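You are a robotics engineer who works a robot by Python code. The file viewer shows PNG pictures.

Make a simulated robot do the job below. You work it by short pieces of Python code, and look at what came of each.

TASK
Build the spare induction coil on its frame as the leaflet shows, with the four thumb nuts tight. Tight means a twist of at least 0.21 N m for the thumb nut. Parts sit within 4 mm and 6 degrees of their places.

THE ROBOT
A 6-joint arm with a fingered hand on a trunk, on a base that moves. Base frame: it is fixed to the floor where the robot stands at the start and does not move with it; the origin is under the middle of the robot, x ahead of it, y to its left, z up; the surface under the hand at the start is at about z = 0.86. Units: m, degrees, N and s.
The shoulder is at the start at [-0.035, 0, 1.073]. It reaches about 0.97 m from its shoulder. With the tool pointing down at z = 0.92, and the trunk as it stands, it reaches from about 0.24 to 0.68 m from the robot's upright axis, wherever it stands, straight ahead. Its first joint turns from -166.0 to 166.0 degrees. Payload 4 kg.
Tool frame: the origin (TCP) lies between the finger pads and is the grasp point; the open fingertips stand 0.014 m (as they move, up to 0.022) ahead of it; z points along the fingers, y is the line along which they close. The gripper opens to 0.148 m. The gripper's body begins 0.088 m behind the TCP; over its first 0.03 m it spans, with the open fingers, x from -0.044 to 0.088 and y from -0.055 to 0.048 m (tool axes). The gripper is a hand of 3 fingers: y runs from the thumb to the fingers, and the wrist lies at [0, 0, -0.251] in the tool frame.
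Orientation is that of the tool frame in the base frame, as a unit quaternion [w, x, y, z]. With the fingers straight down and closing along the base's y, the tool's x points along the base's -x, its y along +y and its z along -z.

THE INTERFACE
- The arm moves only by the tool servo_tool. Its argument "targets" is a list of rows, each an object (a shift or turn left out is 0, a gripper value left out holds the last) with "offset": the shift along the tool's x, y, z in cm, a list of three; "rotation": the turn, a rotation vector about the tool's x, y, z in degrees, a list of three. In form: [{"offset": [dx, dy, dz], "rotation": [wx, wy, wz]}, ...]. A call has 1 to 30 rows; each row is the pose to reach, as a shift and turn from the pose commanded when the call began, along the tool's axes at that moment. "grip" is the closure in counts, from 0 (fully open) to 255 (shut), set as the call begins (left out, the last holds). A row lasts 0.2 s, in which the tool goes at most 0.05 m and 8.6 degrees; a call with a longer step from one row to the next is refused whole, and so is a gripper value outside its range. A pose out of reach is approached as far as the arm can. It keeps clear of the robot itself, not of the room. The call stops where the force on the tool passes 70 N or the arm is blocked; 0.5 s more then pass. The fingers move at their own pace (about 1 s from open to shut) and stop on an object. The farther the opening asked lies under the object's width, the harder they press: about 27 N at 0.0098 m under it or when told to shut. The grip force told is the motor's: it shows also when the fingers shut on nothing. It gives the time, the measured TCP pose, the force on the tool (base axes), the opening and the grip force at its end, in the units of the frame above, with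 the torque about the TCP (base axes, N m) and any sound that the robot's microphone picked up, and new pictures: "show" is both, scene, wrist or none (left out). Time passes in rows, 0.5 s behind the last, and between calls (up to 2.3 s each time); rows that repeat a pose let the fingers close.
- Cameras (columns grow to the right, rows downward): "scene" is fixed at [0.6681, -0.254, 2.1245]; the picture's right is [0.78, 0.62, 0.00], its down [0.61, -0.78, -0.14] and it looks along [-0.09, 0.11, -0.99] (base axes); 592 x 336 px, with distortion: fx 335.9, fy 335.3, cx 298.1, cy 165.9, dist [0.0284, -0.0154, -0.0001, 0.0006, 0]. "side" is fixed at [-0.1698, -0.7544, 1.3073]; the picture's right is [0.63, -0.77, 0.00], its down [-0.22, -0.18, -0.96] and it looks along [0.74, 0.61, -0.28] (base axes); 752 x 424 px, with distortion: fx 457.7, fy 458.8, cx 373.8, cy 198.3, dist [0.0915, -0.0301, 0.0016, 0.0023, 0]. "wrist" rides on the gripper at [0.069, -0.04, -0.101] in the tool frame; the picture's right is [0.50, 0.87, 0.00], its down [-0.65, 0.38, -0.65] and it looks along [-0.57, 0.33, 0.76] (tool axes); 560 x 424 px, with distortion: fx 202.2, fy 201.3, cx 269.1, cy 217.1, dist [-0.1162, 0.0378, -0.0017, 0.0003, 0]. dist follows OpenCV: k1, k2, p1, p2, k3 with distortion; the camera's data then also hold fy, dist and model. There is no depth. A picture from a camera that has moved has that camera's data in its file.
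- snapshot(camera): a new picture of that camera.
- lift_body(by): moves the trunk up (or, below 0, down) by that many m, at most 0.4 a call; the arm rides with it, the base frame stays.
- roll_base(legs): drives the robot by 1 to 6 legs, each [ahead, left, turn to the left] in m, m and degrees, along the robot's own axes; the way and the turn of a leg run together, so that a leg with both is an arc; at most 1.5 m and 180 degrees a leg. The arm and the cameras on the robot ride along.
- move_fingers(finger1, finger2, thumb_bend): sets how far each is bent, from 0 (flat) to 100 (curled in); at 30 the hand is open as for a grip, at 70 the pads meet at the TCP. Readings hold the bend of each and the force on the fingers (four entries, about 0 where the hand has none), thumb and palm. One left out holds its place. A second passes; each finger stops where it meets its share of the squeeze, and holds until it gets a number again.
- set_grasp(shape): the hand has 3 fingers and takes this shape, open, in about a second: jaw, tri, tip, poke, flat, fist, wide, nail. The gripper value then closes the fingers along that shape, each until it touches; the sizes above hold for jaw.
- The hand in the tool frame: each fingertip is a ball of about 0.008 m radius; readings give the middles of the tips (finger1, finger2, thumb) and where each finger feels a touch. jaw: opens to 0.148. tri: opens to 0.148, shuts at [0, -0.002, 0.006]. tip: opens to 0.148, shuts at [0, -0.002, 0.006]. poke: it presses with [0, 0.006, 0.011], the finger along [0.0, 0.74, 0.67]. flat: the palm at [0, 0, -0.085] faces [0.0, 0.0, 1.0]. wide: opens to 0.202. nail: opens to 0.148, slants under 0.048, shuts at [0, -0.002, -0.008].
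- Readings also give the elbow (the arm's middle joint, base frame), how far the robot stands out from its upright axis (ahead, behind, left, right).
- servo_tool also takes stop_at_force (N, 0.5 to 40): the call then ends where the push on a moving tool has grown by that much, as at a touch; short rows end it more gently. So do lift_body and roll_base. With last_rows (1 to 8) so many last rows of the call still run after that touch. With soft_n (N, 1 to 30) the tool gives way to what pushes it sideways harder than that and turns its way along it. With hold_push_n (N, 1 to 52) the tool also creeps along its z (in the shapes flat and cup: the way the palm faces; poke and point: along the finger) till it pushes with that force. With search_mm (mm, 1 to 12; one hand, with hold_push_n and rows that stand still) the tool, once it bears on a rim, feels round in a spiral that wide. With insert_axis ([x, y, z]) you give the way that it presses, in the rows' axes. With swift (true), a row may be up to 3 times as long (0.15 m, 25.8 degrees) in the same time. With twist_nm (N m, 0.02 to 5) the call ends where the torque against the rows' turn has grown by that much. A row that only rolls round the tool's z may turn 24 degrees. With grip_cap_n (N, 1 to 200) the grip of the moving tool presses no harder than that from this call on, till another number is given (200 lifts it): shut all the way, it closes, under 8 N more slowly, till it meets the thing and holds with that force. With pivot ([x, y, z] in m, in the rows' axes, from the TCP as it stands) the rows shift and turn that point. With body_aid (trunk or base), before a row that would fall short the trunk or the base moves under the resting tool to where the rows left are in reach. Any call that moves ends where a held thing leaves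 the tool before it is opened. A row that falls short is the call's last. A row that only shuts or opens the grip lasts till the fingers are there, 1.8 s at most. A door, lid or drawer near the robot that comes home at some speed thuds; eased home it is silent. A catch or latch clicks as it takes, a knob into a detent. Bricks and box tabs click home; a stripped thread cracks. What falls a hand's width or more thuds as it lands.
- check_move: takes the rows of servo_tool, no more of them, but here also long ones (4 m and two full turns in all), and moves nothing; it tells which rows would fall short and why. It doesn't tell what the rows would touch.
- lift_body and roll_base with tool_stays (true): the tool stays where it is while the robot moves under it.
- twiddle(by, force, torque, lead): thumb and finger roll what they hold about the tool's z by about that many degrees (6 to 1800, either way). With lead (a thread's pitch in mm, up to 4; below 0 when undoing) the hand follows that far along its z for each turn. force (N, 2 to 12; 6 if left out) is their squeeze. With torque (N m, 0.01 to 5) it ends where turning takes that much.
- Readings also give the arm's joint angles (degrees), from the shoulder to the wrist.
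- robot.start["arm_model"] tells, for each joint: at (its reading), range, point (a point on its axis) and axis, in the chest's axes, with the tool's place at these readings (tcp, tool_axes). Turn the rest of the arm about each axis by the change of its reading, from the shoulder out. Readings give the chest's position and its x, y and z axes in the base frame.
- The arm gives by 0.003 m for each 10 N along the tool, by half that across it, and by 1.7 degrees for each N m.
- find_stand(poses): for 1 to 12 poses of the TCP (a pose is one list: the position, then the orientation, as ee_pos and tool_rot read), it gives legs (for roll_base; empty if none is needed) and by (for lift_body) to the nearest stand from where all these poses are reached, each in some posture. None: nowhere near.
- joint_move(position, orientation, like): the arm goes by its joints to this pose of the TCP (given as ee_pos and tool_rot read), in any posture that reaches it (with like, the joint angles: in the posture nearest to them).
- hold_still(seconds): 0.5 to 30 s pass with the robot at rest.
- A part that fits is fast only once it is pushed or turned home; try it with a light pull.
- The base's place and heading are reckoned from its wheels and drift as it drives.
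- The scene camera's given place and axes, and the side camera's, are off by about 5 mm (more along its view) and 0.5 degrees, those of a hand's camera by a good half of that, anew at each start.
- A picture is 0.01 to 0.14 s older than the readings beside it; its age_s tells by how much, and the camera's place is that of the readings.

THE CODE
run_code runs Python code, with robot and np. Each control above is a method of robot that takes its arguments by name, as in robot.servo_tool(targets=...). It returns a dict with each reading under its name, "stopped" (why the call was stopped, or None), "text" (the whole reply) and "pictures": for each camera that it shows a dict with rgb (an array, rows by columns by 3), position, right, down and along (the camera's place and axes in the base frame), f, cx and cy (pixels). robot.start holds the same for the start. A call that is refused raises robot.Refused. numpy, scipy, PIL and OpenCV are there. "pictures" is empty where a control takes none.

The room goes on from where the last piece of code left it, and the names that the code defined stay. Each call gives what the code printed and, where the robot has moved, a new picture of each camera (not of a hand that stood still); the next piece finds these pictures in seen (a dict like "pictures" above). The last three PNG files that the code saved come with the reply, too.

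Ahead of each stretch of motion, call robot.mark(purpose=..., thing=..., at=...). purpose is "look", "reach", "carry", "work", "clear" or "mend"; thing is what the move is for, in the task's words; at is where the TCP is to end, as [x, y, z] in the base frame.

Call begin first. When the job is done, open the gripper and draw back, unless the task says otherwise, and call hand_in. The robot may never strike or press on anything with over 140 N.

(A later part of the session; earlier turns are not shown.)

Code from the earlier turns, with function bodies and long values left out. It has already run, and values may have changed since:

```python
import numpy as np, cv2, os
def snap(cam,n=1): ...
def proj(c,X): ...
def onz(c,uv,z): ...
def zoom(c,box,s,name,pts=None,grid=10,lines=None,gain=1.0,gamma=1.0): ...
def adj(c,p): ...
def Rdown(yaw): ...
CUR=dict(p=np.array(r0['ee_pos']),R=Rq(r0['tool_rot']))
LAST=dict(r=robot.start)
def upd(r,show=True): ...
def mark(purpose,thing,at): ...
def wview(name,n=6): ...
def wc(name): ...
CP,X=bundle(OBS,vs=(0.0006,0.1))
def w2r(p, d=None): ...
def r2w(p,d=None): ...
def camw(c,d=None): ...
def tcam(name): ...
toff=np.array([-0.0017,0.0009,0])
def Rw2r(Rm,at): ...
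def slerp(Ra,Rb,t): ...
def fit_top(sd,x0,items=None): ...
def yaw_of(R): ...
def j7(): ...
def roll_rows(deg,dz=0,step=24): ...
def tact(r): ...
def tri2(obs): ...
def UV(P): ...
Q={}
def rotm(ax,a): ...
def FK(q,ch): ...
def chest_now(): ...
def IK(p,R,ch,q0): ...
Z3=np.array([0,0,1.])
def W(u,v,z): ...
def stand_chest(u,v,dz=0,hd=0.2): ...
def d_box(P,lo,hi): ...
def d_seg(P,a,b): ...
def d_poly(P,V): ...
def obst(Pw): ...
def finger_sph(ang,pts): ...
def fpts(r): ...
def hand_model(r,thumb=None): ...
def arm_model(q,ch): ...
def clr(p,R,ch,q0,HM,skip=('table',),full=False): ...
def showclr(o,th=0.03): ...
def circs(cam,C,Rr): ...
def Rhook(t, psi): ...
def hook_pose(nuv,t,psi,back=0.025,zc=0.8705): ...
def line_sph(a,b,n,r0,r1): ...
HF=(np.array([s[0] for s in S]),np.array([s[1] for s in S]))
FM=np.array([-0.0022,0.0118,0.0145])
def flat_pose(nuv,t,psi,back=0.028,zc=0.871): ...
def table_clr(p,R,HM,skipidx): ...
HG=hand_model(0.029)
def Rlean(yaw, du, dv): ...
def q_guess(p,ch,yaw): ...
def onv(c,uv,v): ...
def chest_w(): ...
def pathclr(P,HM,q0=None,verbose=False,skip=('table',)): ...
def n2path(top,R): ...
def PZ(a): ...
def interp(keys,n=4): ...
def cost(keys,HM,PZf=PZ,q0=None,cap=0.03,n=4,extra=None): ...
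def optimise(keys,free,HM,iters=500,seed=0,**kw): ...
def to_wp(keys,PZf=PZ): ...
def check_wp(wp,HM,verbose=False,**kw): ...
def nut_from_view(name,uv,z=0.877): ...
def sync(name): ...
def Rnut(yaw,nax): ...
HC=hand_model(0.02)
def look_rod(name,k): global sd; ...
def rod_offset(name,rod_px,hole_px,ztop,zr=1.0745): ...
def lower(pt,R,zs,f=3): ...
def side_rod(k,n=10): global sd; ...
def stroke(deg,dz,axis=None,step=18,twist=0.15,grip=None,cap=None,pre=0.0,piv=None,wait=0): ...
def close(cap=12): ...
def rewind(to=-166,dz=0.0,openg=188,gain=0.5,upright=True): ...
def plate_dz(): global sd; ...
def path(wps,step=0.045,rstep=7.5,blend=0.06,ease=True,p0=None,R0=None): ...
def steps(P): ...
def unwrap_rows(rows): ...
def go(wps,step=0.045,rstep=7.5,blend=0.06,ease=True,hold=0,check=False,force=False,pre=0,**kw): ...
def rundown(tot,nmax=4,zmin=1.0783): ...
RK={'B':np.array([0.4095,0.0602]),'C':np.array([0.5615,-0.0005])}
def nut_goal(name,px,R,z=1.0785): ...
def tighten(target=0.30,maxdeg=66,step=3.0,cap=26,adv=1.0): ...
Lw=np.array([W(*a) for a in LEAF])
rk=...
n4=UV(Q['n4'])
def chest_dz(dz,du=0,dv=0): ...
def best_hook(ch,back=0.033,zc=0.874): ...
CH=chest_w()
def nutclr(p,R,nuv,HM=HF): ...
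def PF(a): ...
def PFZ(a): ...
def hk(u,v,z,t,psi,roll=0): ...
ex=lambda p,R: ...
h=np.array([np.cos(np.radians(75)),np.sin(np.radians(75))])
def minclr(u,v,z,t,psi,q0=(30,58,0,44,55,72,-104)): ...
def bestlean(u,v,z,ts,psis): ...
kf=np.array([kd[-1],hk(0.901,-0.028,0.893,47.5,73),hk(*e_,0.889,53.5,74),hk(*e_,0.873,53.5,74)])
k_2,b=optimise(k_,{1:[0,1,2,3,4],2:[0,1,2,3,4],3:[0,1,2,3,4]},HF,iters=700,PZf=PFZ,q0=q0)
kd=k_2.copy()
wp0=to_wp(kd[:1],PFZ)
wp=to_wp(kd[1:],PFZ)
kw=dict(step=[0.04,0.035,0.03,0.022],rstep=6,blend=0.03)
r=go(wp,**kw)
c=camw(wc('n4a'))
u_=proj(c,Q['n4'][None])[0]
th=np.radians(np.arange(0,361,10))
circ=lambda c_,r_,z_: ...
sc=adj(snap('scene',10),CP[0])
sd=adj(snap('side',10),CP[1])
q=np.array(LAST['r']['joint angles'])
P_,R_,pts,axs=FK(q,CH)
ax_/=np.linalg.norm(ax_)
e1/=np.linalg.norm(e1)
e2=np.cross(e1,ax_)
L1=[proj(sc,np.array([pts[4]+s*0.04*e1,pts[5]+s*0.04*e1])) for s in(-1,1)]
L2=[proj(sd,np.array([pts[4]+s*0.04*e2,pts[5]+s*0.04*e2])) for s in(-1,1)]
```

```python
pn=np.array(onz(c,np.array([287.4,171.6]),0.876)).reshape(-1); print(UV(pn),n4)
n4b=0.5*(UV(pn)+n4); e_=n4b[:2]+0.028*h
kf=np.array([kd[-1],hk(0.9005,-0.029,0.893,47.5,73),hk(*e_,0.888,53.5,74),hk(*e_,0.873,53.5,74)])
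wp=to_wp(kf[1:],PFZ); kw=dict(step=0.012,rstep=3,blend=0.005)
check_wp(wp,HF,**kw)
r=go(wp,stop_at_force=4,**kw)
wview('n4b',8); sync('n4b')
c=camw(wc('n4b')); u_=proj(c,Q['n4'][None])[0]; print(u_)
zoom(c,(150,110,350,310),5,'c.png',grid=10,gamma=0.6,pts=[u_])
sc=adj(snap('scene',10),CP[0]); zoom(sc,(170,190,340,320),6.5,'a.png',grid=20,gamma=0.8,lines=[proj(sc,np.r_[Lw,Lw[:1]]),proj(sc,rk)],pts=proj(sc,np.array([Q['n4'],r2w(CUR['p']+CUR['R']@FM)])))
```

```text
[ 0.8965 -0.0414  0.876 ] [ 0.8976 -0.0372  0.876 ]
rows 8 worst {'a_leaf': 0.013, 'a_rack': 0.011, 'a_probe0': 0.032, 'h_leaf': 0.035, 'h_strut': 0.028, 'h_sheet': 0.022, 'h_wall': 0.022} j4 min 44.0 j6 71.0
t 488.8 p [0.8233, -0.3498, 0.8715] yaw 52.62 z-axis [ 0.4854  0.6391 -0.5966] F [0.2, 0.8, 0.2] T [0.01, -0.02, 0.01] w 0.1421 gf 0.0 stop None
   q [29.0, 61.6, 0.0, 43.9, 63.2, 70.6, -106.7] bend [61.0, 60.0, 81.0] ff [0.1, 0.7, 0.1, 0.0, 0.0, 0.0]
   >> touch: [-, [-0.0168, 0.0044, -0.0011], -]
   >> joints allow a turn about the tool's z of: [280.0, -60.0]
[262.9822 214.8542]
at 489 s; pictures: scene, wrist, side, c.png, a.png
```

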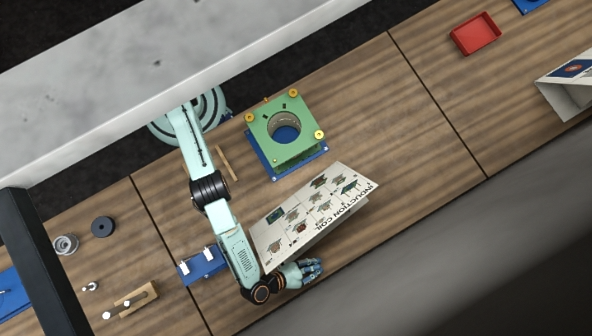

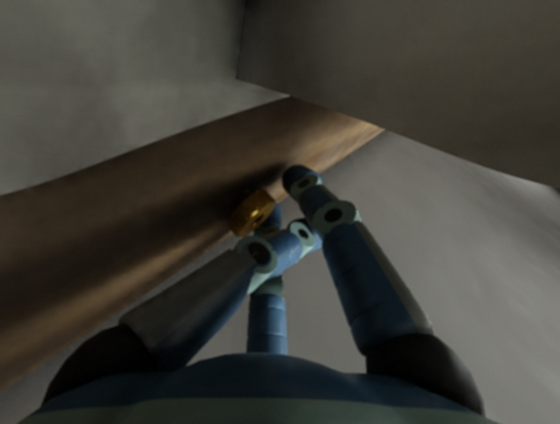

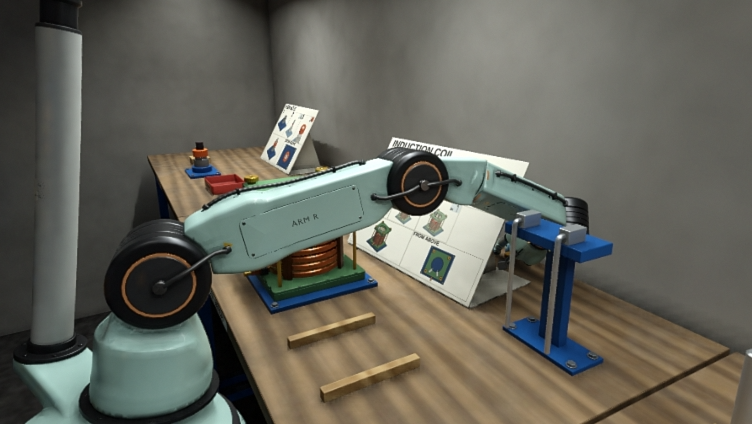

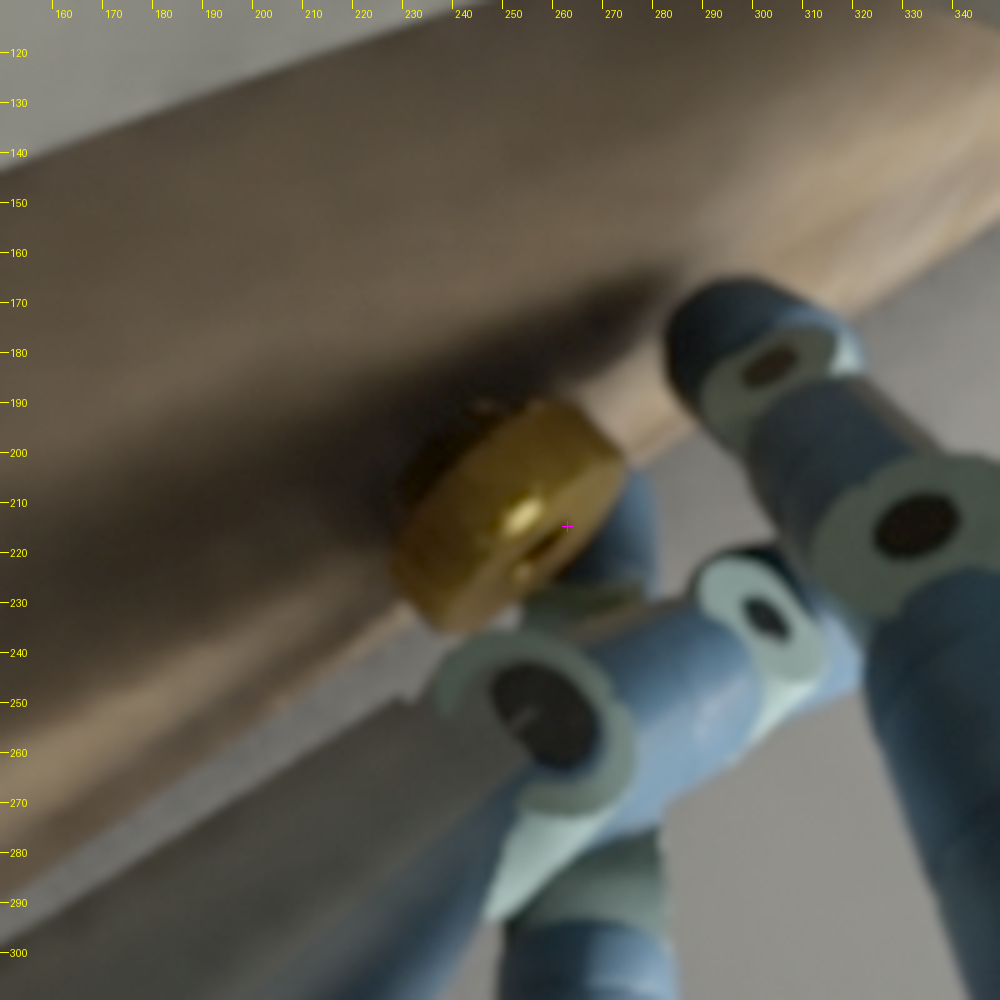

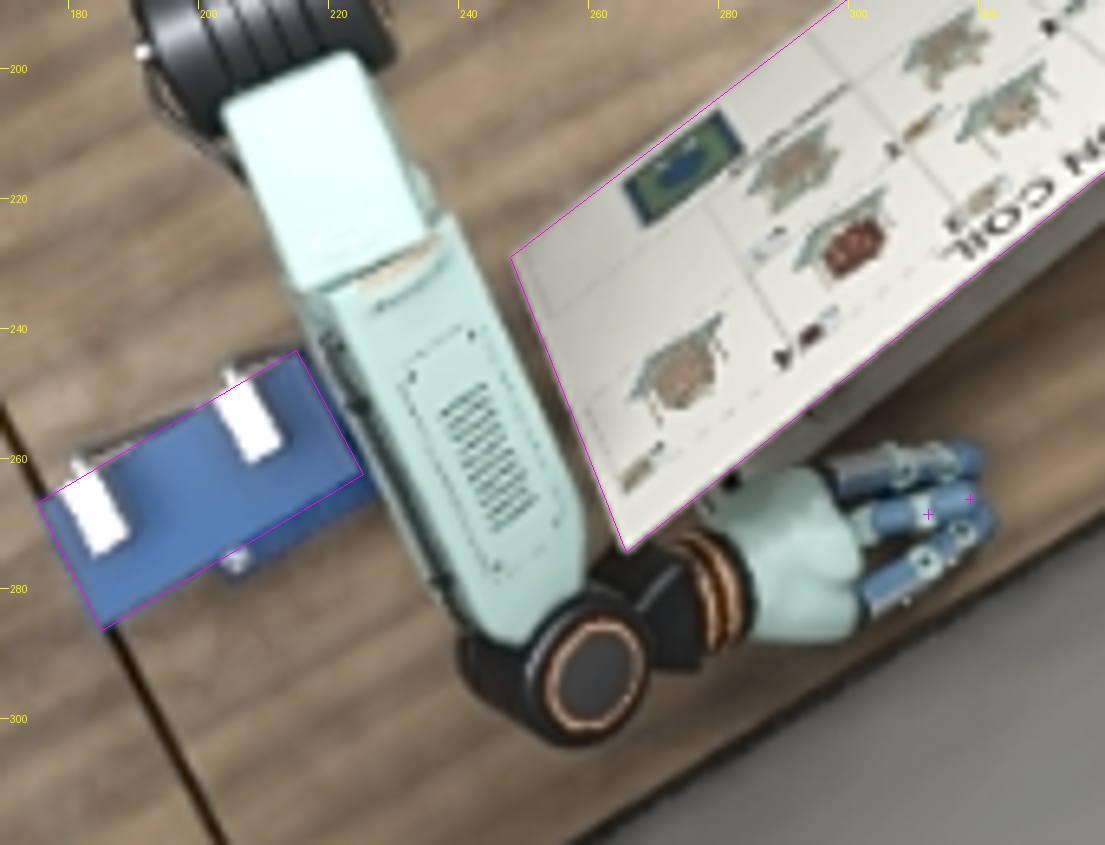

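```python
def nut_in_hand(name,px):
    c=camw(wc(name)); pn=np.array(onz(c,np.array(px,float),0.8765)).reshape(-1); return pn,CUR['R'].T@(w2r(pn.copy())-CUR['p'])
for z in (0.874,0.8765,0.879):
    pn=np.array(onz(c,np.array([257.5,219.0]),z)).reshape(-1); print(UV(pn),CUR['R'].T@(w2r(pn.copy())-CUR['p']))
pn,_=nut_in_hand('n4b',(257.5,219))
zoom(c,(215,175,295,255),12,'c.png',grid=10,gamma=0.6,lines=[proj(c,circ(pn,0.015,0.8765)),proj(c,circ(pn,0.015,0.867))])
print(LAST['r']['fingertips'],[UV(r2w(CUR['p']+CUR['R']@np.array(t_))) for t_ in LAST['r']['fingertips']])
```

```text
[ 0.9052 -0.0366  0.874 ] [-0.0104 -0.0004 -0.0042]
[ 0.8963 -0.0431  0.8765] [-0.0037 -0.0035 -0.0126]
[ 0.8875 -0.0495  0.879 ] [ 0.0031 -0.0067 -0.021 ]
[[0.0129, 0.012, 0.0148], [-0.0157, 0.0076, 0.0148], [0.0002, 0.0331, -0.0102]] [array([ 0.8889, -0.0085,  0.8726]), array([ 0.9157, -0.0188,  0.8691]), array([ 0.8991, -0.0191,  0.9045])]
at 489 s; pictures: c.png
```

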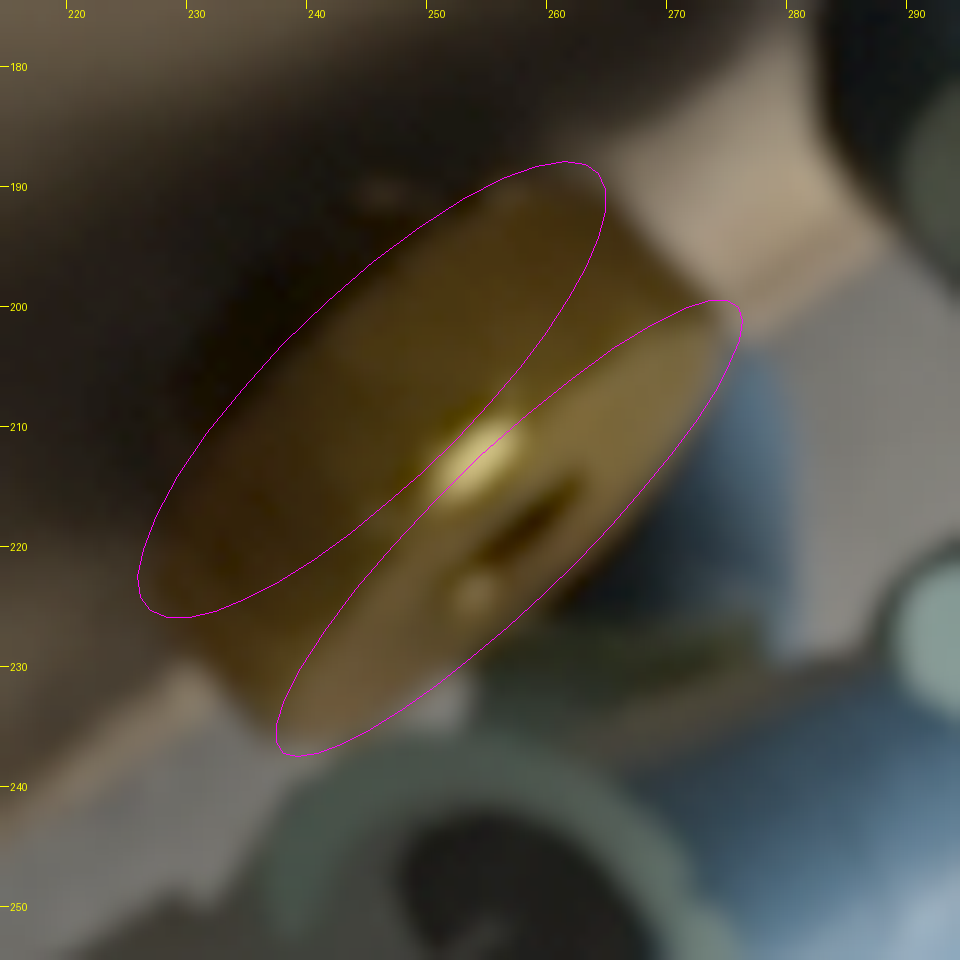

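```python
ke=np.array([hk(0.9025,-0.029,0.874,48.3,74),hk(0.899,-0.06,0.874,40.5,73),hk(0.895,-0.105,0.874,31,73),hk(0.888,-0.158,0.874,23,70),hk(0.866,-0.219,0.874,12,64)])
wp=to_wp(ke,PFZ); kw=dict(step=[0.008,0.012,0.014,0.014,0.014],rstep=3.2,blend=0.015)
check_wp(wp,HF,**kw)
mark('work','fourth thumb nut',wp[-1][0])
r=go(wp,**kw)
wview('n4c',8); sync('n4c')
c=camw(wc('n4c'))
zoom(c,(150,90,350,290),5,'c.png',grid=10,gamma=0.6)
sc=adj(snap('scene',10),CP[0]); zoom(sc,(170,190,340,320),6.5,'a.png',grid=20,gamma=0.8,lines=[proj(sc,np.r_[Lw,Lw[:1]]),proj(sc,rk)],pts=proj(sc,np.array([r2w(CUR['p']+CUR['R']@FM)])))
```

```text
rows 18 worst {'a_leaf': 0.014, 'a_rack': 0.011, 'a_probe0': 0.031, 'h_strut': 0.029, 'h_sheet': 0.021, 'h_wall': 0.023} j4 min 34.0 j6 76.0
t 492.9 p [0.7144, -0.5246, 0.8846] yaw 42.24 z-axis [ 0.1532  0.1497 -0.9768] F [0.5, -0.2, 0.6] T [0.0, -0.01, -0.03] w 0.1421 gf 0.0 stop None
   q [34.6, 55.6, 0.0, 39.1, 18.7, 74.8, -80.9] bend [61.0, 60.0, 81.0] ff [0.2, 0.2, 0.0, 0.0, 0.0, 0.1]
   >> joints allow a turn about the tool's z of: [250.0, -90.0]
at 493 s; pictures: scene, wrist, side, c.png, a.png
```

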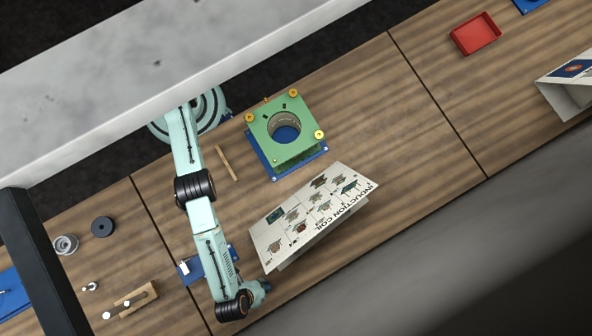

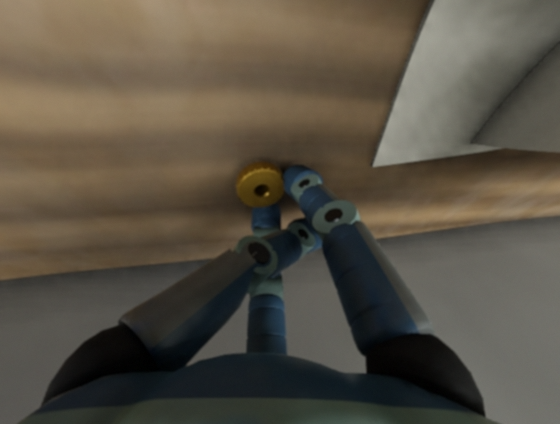

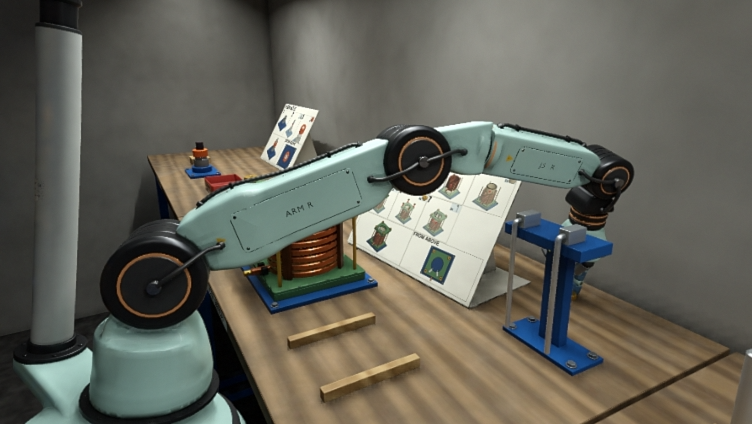

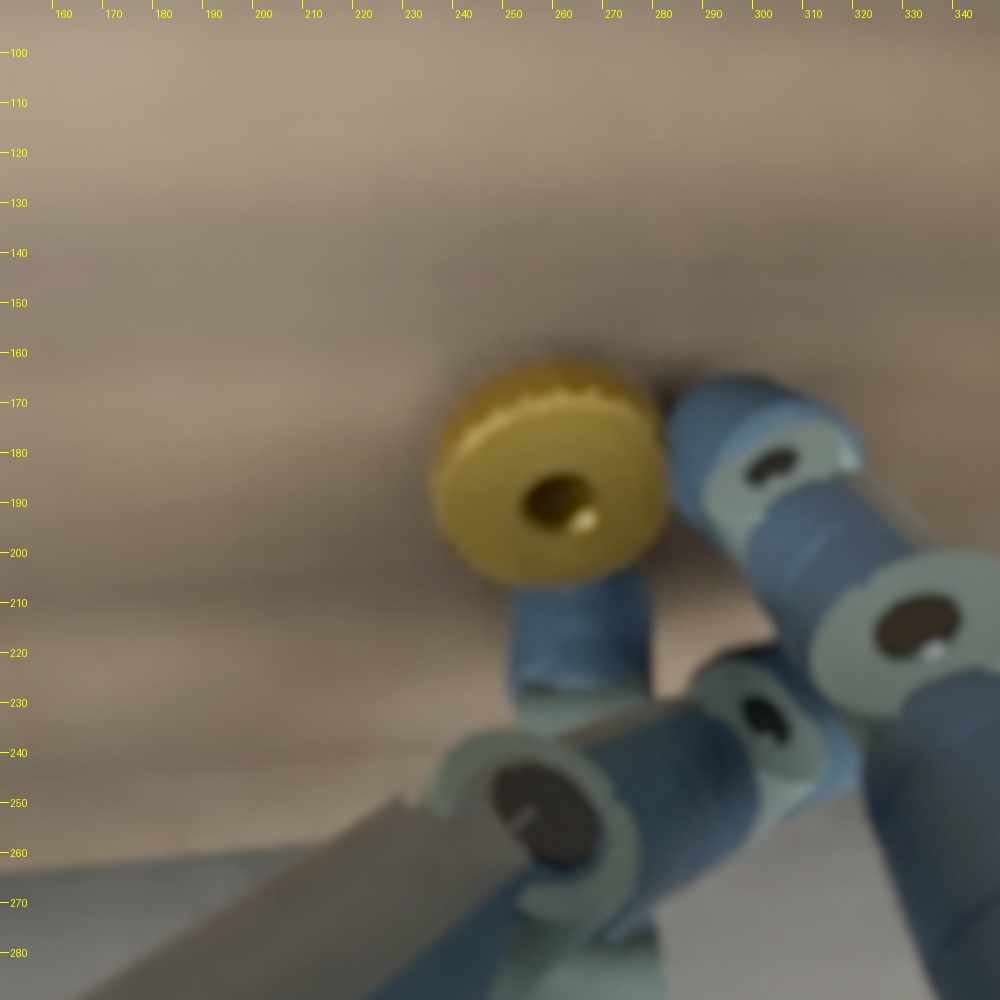

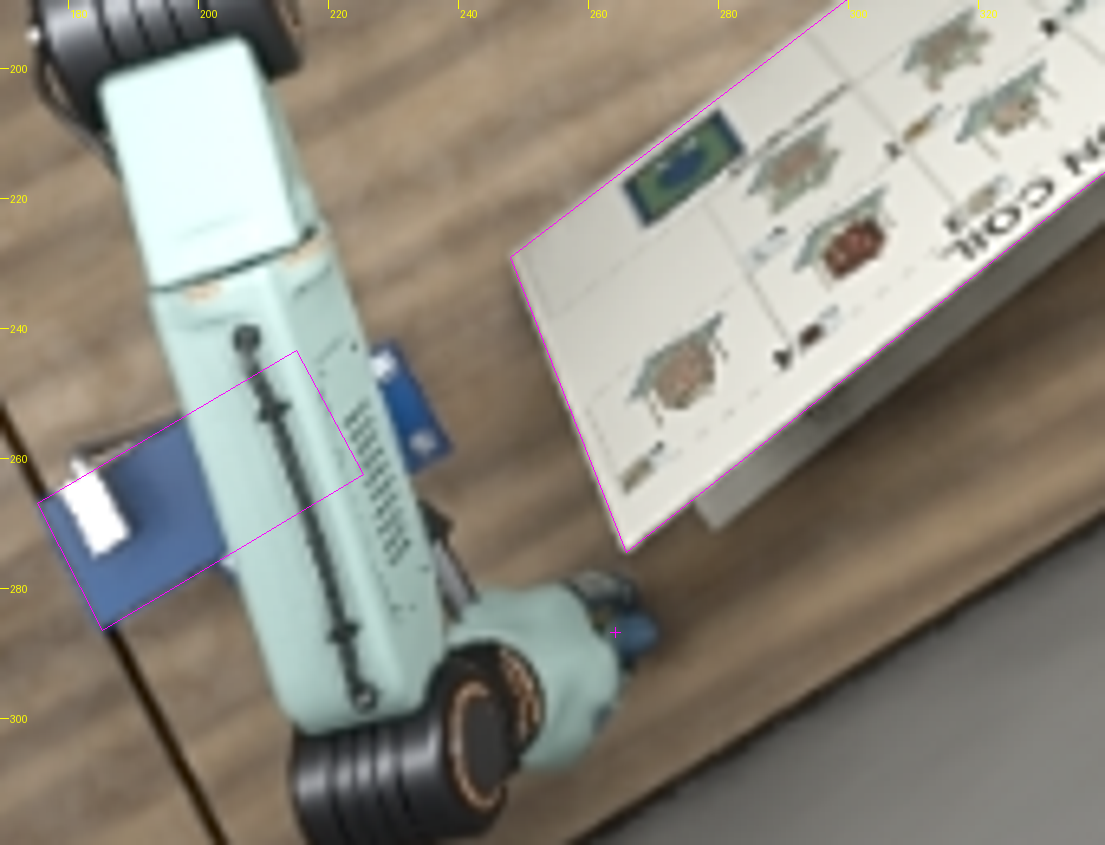

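```python
pn,rn=nut_from_view('n4c',(261,190)); print(pn,rn,UV(pn)); Q['n4']=pn.copy(); n4=UV(pn)
HO=hand_model(0.082)
for du,dv in ((0,0),(-2,0),(-3,0),(-4,-2)):
    R=Rlean(103,du,dv); p=np.array([pn[0],pn[1],0.8722])-R@np.array([0,0,0.006])
    for dz,HM_ in ((0,HG),(0.032,HO)):
        q,e,o=clr(p-dz*R[:,2],R,CH,[35,55,0,39,18,75,-140],HM_); print(du,dv,dz,np.round(q),round(e,4),showclr(o,0.04))
```

```text
[ 0.7058 -0.528   0.877 ] 0.014964152646595863 [ 0.8502 -0.2326  0.877 ]
0 0 0 [  30.   58.    0.   34.    5.   79. -134.] 0.0 {'a_leaf': 0.033}
0 0 0.032 [  31.   57.    0.   29.    5.   84. -134.] 0.0 {'a_leaf': 0.04}
-2 0 0 [  31.   55.    0.   40.    6.   74. -134.] 0.0 {'a_leaf': 0.029}
-2 0 0.032 [  31.   53.    0.   38.    6.   78. -134.] 0.0 {'a_leaf': 0.035}
-3 0 0 [  31.   53.    0.   43.    6.   72. -135.] 0.0 {'a_leaf': 0.028}
-3 0 0.032 [  31.   52.    0.   41.    6.   75. -135.] 0.0 {'a_leaf': 0.034}
-4 -2 0 [  31.   53.    0.   45.    9.   70. -136.] 0.0 {'a_leaf': 0.036}
-4 -2 0.032 [  32.   51.    0.   43.    8.   74. -136.] 0.0 {}
at 493 s; pictures: none, as the robot has not moved
```

```python
R=Rw2r(Rdown(103),pn); pg=w2r(np.array([pn[0],pn[1],0.8718]))-R@(np.array([0,0,0.006])-toff); print(pg)
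hh=W(np.cos(np.radians(64)),np.sin(np.radians(64)),0)
R1=slerp(CUR['R'],R,0.1) if 'slerp' in globals() else CUR['R']
wp=[(CUR['p']+0.003*hh+[0,0,0.021],CUR['R']),(pg+[0,0,0.031],R)]; kw=dict(step=0.012,rstep=8,blend=0.005)
check_wp(wp,HF,**kw); print([round(1000*nutclr(r2w(p.copy()),R_,n4)) for p,R_ in path(wp,**kw)])
mark('reach','fourth thumb nut',pg)
r=go(wp,**kw)
r=upd(robot.set_grasp(shape='tip'))
wview('n4d',8); sync('n4d')
c=camw(wc('n4d')); u_=proj(c,Q['n4'][None])[0]; print(u_)
zoom(c,(190,100,350,260),6,'c.png',grid=10,gamma=0.7,pts=[u_])
```

```text
[ 0.7085 -0.5225  0.8778]
rows 11 worst {'h_rack': 0.029} j4 min 26.0 j6 86.0
[1, 9, 11, 10, 10, 9, 9, 9, 9, 10, 10]
t 495.3 p [0.7092, -0.5221, 0.9106] yaw 102.74 z-axis [ 0.0022 -0.0018 -1.    ] F [-0.4, 0.4, -0.2] T [-0.01, 0.02, -0.04] w 0.1421 gf 0.0 stop None
   q [30.5, 58.5, 0.0, 27.3, 5.3, 85.1, -133.2] bend [61.0, 60.0, 81.0] ff [0.0, 0.1, 0.1, 0.1, 0.1, 0.0]
   >> joints allow a turn about the tool's z of: [300.0, -40.0]
t 496.2 p [0.7093, -0.5222, 0.9102] yaw 102.74 z-axis [-0.0018 -0.0022 -1.    ] F [0.3, 0.4, 0.6] T [-0.01, -0.02, 0.01] w 0.1473 gf 0.1 stop None
   q [30.5, 58.5, 0.0, 27.3, 5.3, 85.1, -133.1] bend [31.0, 32.0, 31.0] ff [0.1, 0.0, 0.2, 0.1, 0.0, 0.0]
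[267.218  173.2944]
at 496 s; pictures: scene, wrist, side, c.png
```

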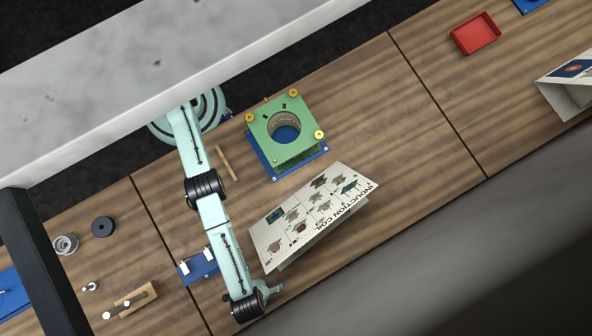

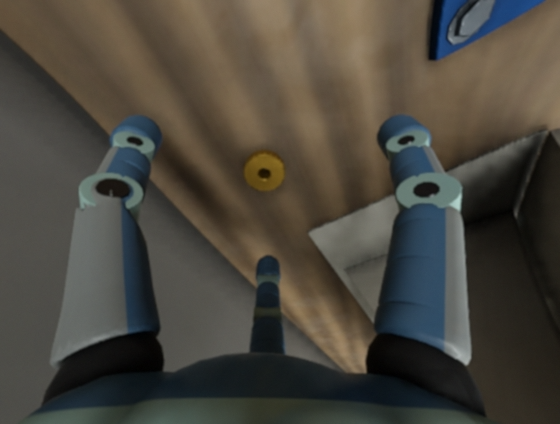

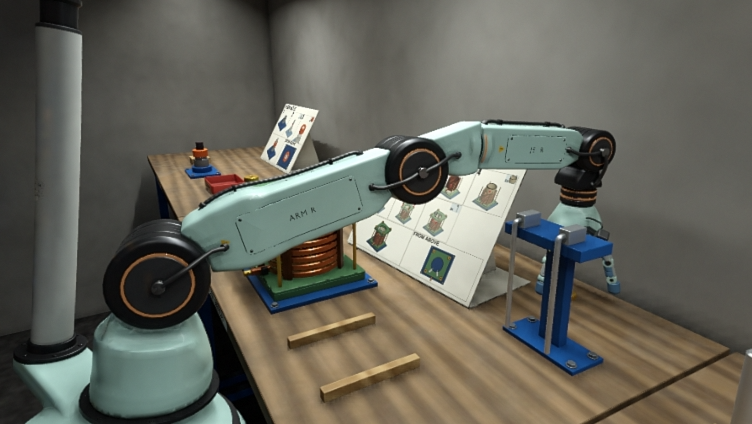

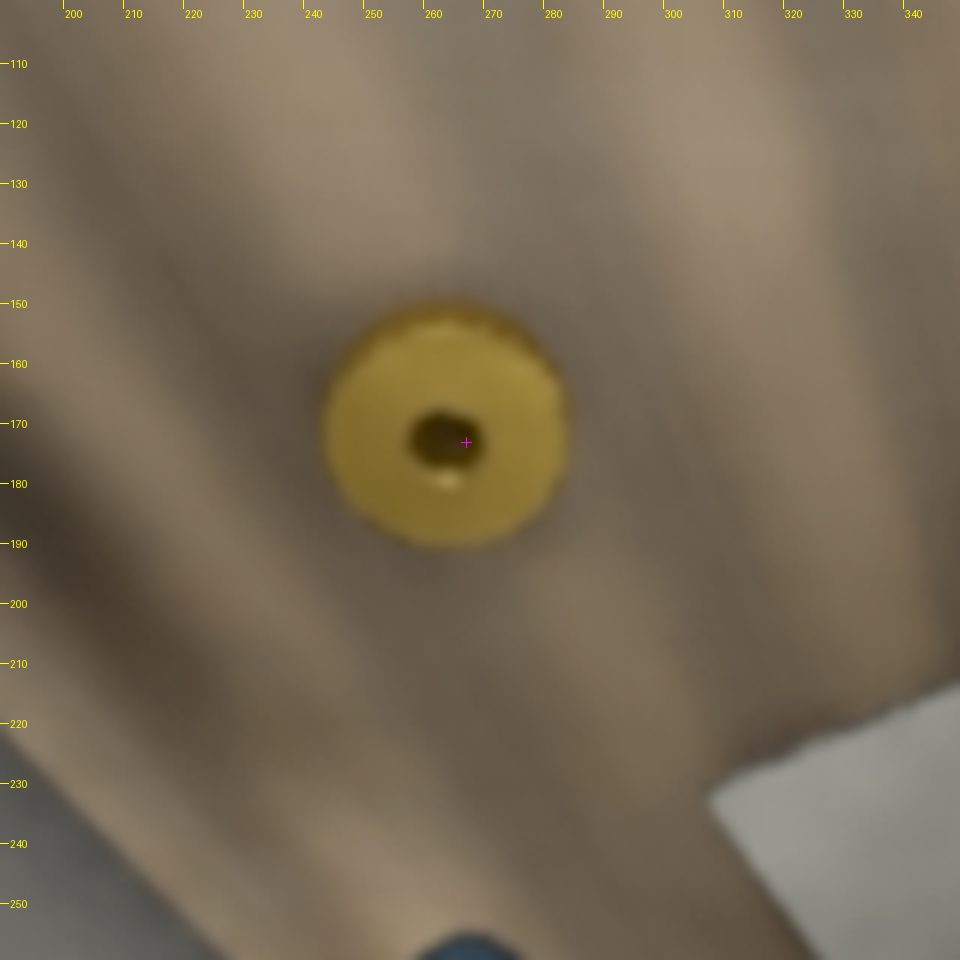

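```python
pn,rn=nut_from_view('n4d',(264,173)); print(pn,rn)
R=Rw2r(Rdown(103),pn); pg=w2r(np.array([pn[0],pn[1],0.8718]))-R@(np.array([0,0,0.006])-toff); print(pg,CUR['p'])
mark('reach','fourth thumb nut',pg)
r=go([(pg+[0,0,0.016],R),(pg,R)],step=0.008,blend=0.004,stop_at_force=4,grip=182)
if r['stopped'] is None:
    r=close(16)
wview('n4g',6); sync('n4g')
c=camw(wc('n4g')); zoom(c,(190,120,350,280),6,'c.png',grid=10,gamma=0.8)
```

```text
[ 0.7073 -0.5299  0.877 ] 0.014724834137286702
[ 0.7099 -0.5243  0.8778] [ 0.7097 -0.5217  0.9093]
t 498.1 p [0.7093, -0.5249, 0.8778] yaw 103.10 z-axis [ 0.0022 -0.0018 -1.    ] F [-0.7, 0.0, -0.1] T [0.01, -0.01, -0.01] w 0.0457 gf 5.2 stop None
   q [30.5, 59.5, 0.0, 30.5, 5.3, 81.0, -134.0] bend [59.0, 59.0, 57.0] ff [0.1, 0.1, 0.0, 0.0, 0.0, 0.1]
   >> joints allow a turn about the tool's z of: [300.0, -30.0]
t 499.6 p [0.7093, -0.5249, 0.8776] yaw 103.10 z-axis [ 0.0022 -0.0018 -1.    ] F [0.0, -0.3, -0.3] T [0.02, 0.0, 0.01] w 0.0266 gf 15.6 stop None
   q [30.5, 59.5, 0.0, 30.5, 5.3, 81.0, -134.0] bend [65.0, 64.0, 62.0] ff [14.4, 14.2, 0.0, 0.1, 12.9, 0.0]
   >> mean force: [-0.16, -0.05, 0.14]
   >> touch: [[0.0115, 0.0072, 0.0056], [-0.0114, 0.0066, 0.0053], [0.0013, -0.0164, 0.005]]
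   >> joints allow a turn about the tool's z of: [300.0, -30.0]
   tact (array([-0.0005, -0.0014]), np.float64(0.020088736357004408))
at 500 s; pictures: scene, wrist, side, c.png
```

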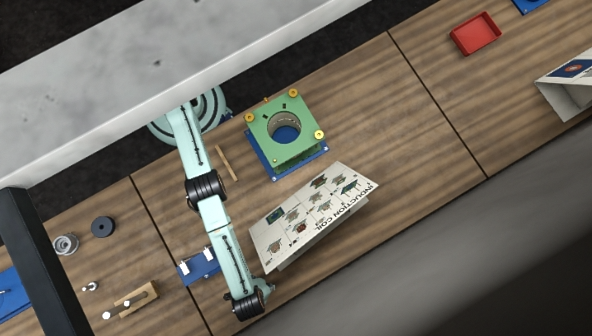

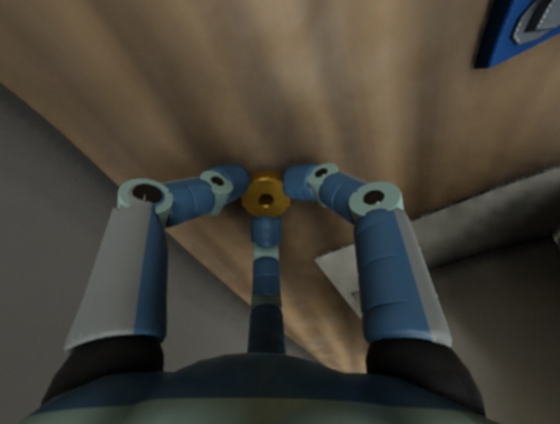

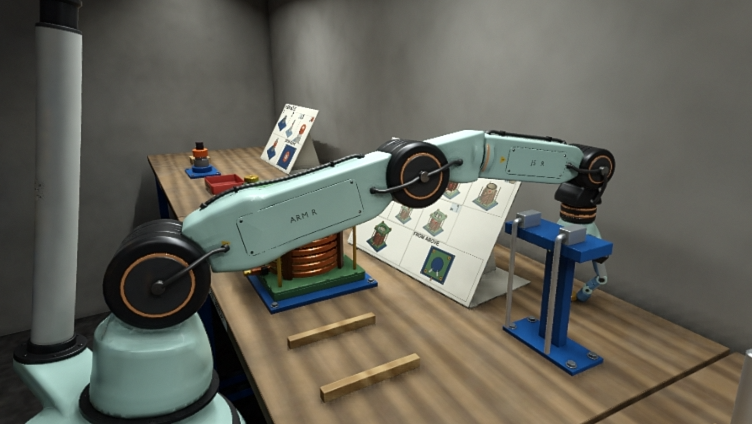

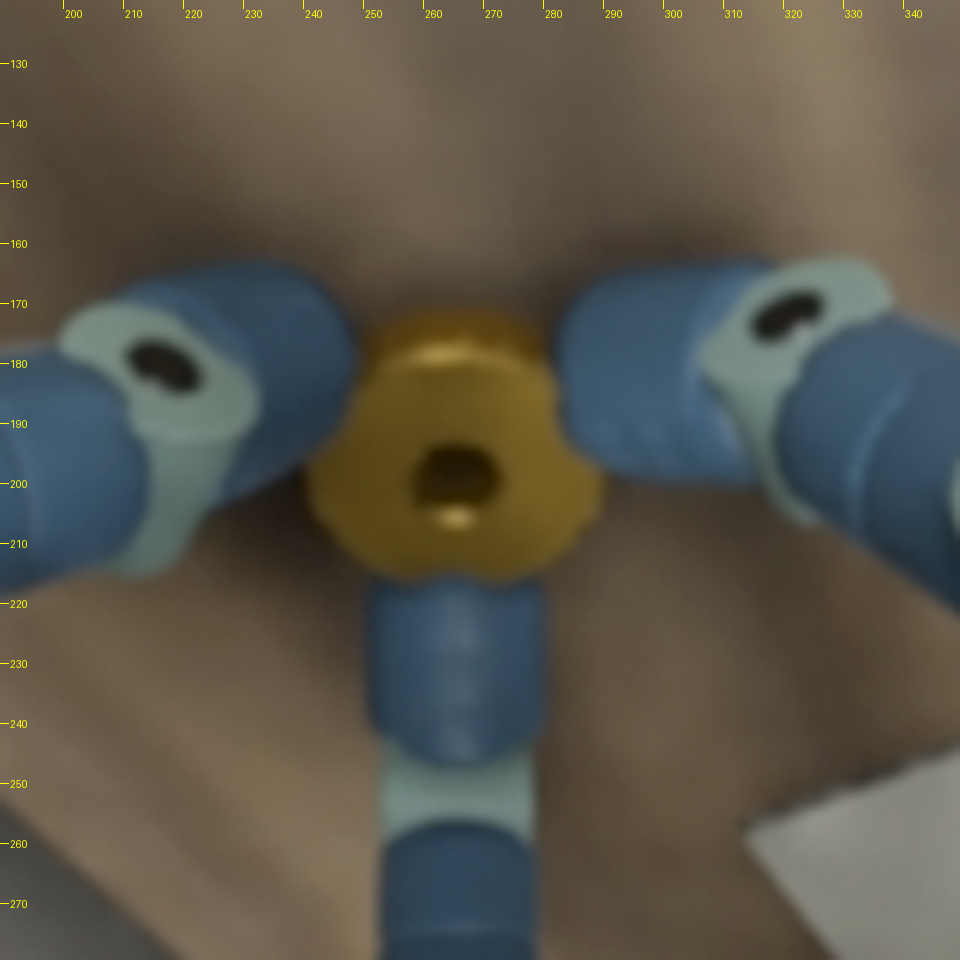

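```python
print(LAST['r']['fingertips'],LAST['r']['touch'])
tc=tcam('n4g')
for z in (0.0,0.001,0.002,0.003,0.004):
    print(z,np.round(np.array(onz(tc,np.array((265.5,199.5)),z)).reshape(-1),4), np.round(np.linalg.norm(np.array(onz(tc,np.array((240.3,199.5)),z))-np.array(onz(tc,np.array((290.2,199.5)),z))),4))
nax=CUR['R'].T@Z3
u0=UV(r2w(CUR['p'].copy())); uD=UV(r2w(np.r_[RK['D'],1.0]))
kc=np.array([[u0[0],u0[1],0.878,0,0,103],[u0[0]-0.002,u0[1]-0.002,0.905,0,0,103],[0.842,-0.255,0.975,-6,0,104],[0.81,-0.2621,1.0752,-11.5,3,106],[0.7137,-0.2084,1.124,-3,4,118],[0.56,-0.02,1.138,0,0,160],[uD[0],uD[1],1.128,0,0,172]])
wp=to_wp(kc[1:]); RD=Rnut(172,nax); pD=np.r_[RK['D'],1.128]; wp[-1]=(pD,RD)
kw=dict(step=[0.015,0.04,0.045,0.045,0.045,0.03],rstep=8,blend=[0.012,0.04,0.06,0.06,0.04])
check_wp(wp,HC,**kw); P=go(wp,check=True,**kw)
w,qs=pathclr([(r2w(p.copy()),R) for p,R in P],HC,verbose=True)
```

```text
[[0.0165, 0.0093, 0.0053], [-0.0172, 0.0097, 0.0054], [0.0005, -0.0215, 0.0046]] [[0.0115, 0.0072, 0.0056], [-0.0114, 0.0066, 0.0053], [0.0013, -0.0164, 0.005]]
0.0 [ 0.0025 -0.002   0.    ] 0.03
0.001 [ 0.0019 -0.0017  0.001 ] 0.0303
0.002 [ 0.0012 -0.0013  0.002 ] 0.0306
0.003 [ 0.0006 -0.001   0.003 ] 0.0309
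0.004 [-0.     -0.0006  0.004 ] 0.0312
rows 18 worst {'a_leaf': 0.035, 'h_leaf': 0.034, 'h_rack': 0.032, 'h_asm': 0.035} j4 min 30.0 j6 83.0
18 every row is in reach
fingertips at the last pose, as now bent (base frame): [[0.491, -0.167, 1.121], [0.496, -0.135, 1.121], [0.523, -0.156, 1.121]]
[ 0.8518 -0.2331  0.8861] [  30.   58.    0.   31.    5.   81. -134.] {}
[ 0.8507 -0.2344  0.9005] [  31.   58.    0.   30.    5.   83. -134.] {}
[ 0.8474 -0.2419  0.9304] [  32.   53.    0.   36.    6.   80. -135.] {}
[ 0.8418 -0.2515  0.9673] [  33.   47.    0.   42.    7.   77. -137.] {}
[ 0.8315 -0.2573  1.0079] [  34.   41.    0.   47.    7.   76. -139.] {}
[ 0.8161 -0.2585  1.0483] [  35.   34.    0.   52.    6.   74. -140.] {}
[ 0.7897 -0.2495  1.0811] [  34.   28.    0.   58.    5.   75. -142.] {}
[ 0.7563 -0.2321  1.1024] [  33.   24.    0.   61.    4.   79. -145.] {}
[ 0.7226 -0.2088  1.1166] [  31.   19.    0.   66.    2.   82. -147.] {}
[ 0.6916 -0.18    1.1252] [  28.   14.    0.   73.    2.   81. -152.] {}
[ 0.6636 -0.147   1.1286] [  25.    9.    0.   79.    2.   80. -156.] {}
[ 0.6363 -0.1135  1.1311] [  21.    5.    0.   84.    2.   80. -160.] {}
[ 0.6089 -0.0799  1.1335] [  16.    1.    0.   88.    2.   79. -163.] {}
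[ 0.5815 -0.0463  1.136 ] [  11.   -2.    0.   92.    2.   80. -165.] {}
[ 0.5576 -0.0153  1.1359] [   6.   -4.    0.   94.    1.   80. -167.] {}
[0.541  0.0082 1.1329] [   1.   -5.    0.   96.    0.   79. -167.] {}
[0.5283 0.0272 1.1295] [  -2.   -6.    0.   98.   -0.   78. -168.] {}
[0.5227 0.0355 1.128 ] [  -4.   -6.    0.   98.   -1.   78. -168.] {}
at 500 s; pictures: scene, wrist, side
```

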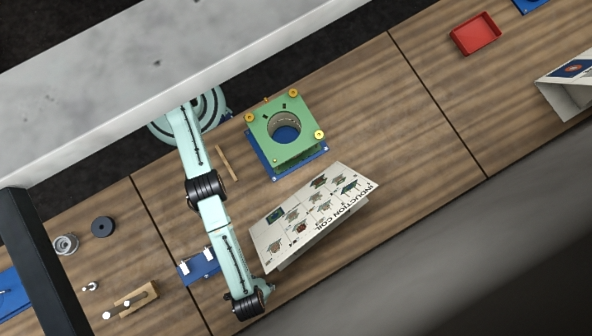

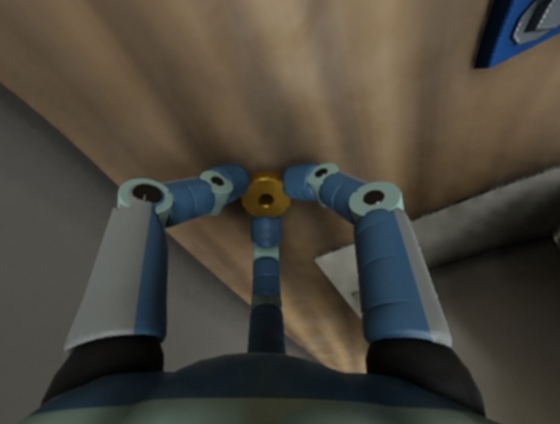

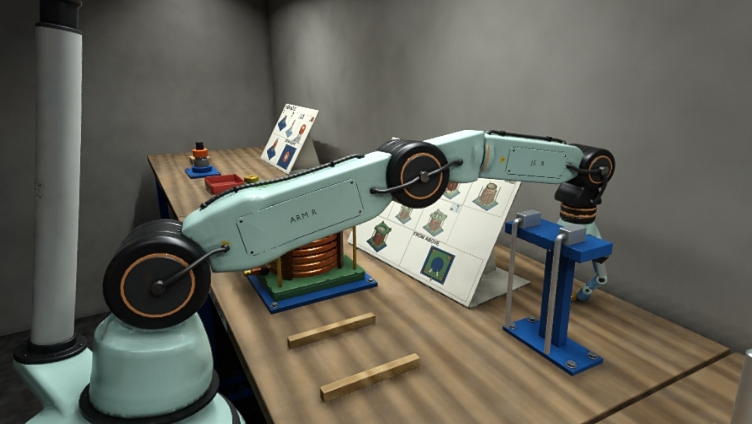

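```python
kc[-2,5]=155; kc[-1,5]=167; kc[-3,5]=116
wp=to_wp(kc[1:]); RD=Rnut(167,nax); wp[-1]=(pD,RD)
mark('carry','fourth thumb nut',pD-[0,0,0.044])
r=go(wp,grip=255,grip_cap_n=16,**kw)
look_rod('n4h','D')
```

```text
t 503.7 p [0.5006, -0.1537, 1.1253] yaw 166.93 z-axis [-0.0006 -0.0056 -1.    ] F [0.4, -0.8, -0.9] T [0.01, 0.01, 0.01] w 0.0266 gf 16.1 stop None
   q [-4.1, -6.2, 0.0, 98.4, -1.1, 77.5, -162.6] bend [65.0, 64.0, 62.0] ff [14.5, 14.5, 0.0, 0.0, 11.9, 0.0]
   >> touch: [[0.0108, 0.0067, 0.005], [-0.0122, 0.0079, 0.0053], [0.0004, -0.0153, 0.0047]]
   >> joints allow a turn about the tool's z of: [330.0, -10.0]
rod px [267.4857 168.1129]
(323, 140, 383, 200)
at 504 s; pictures: scene, wrist, side, c.png, b.png
```

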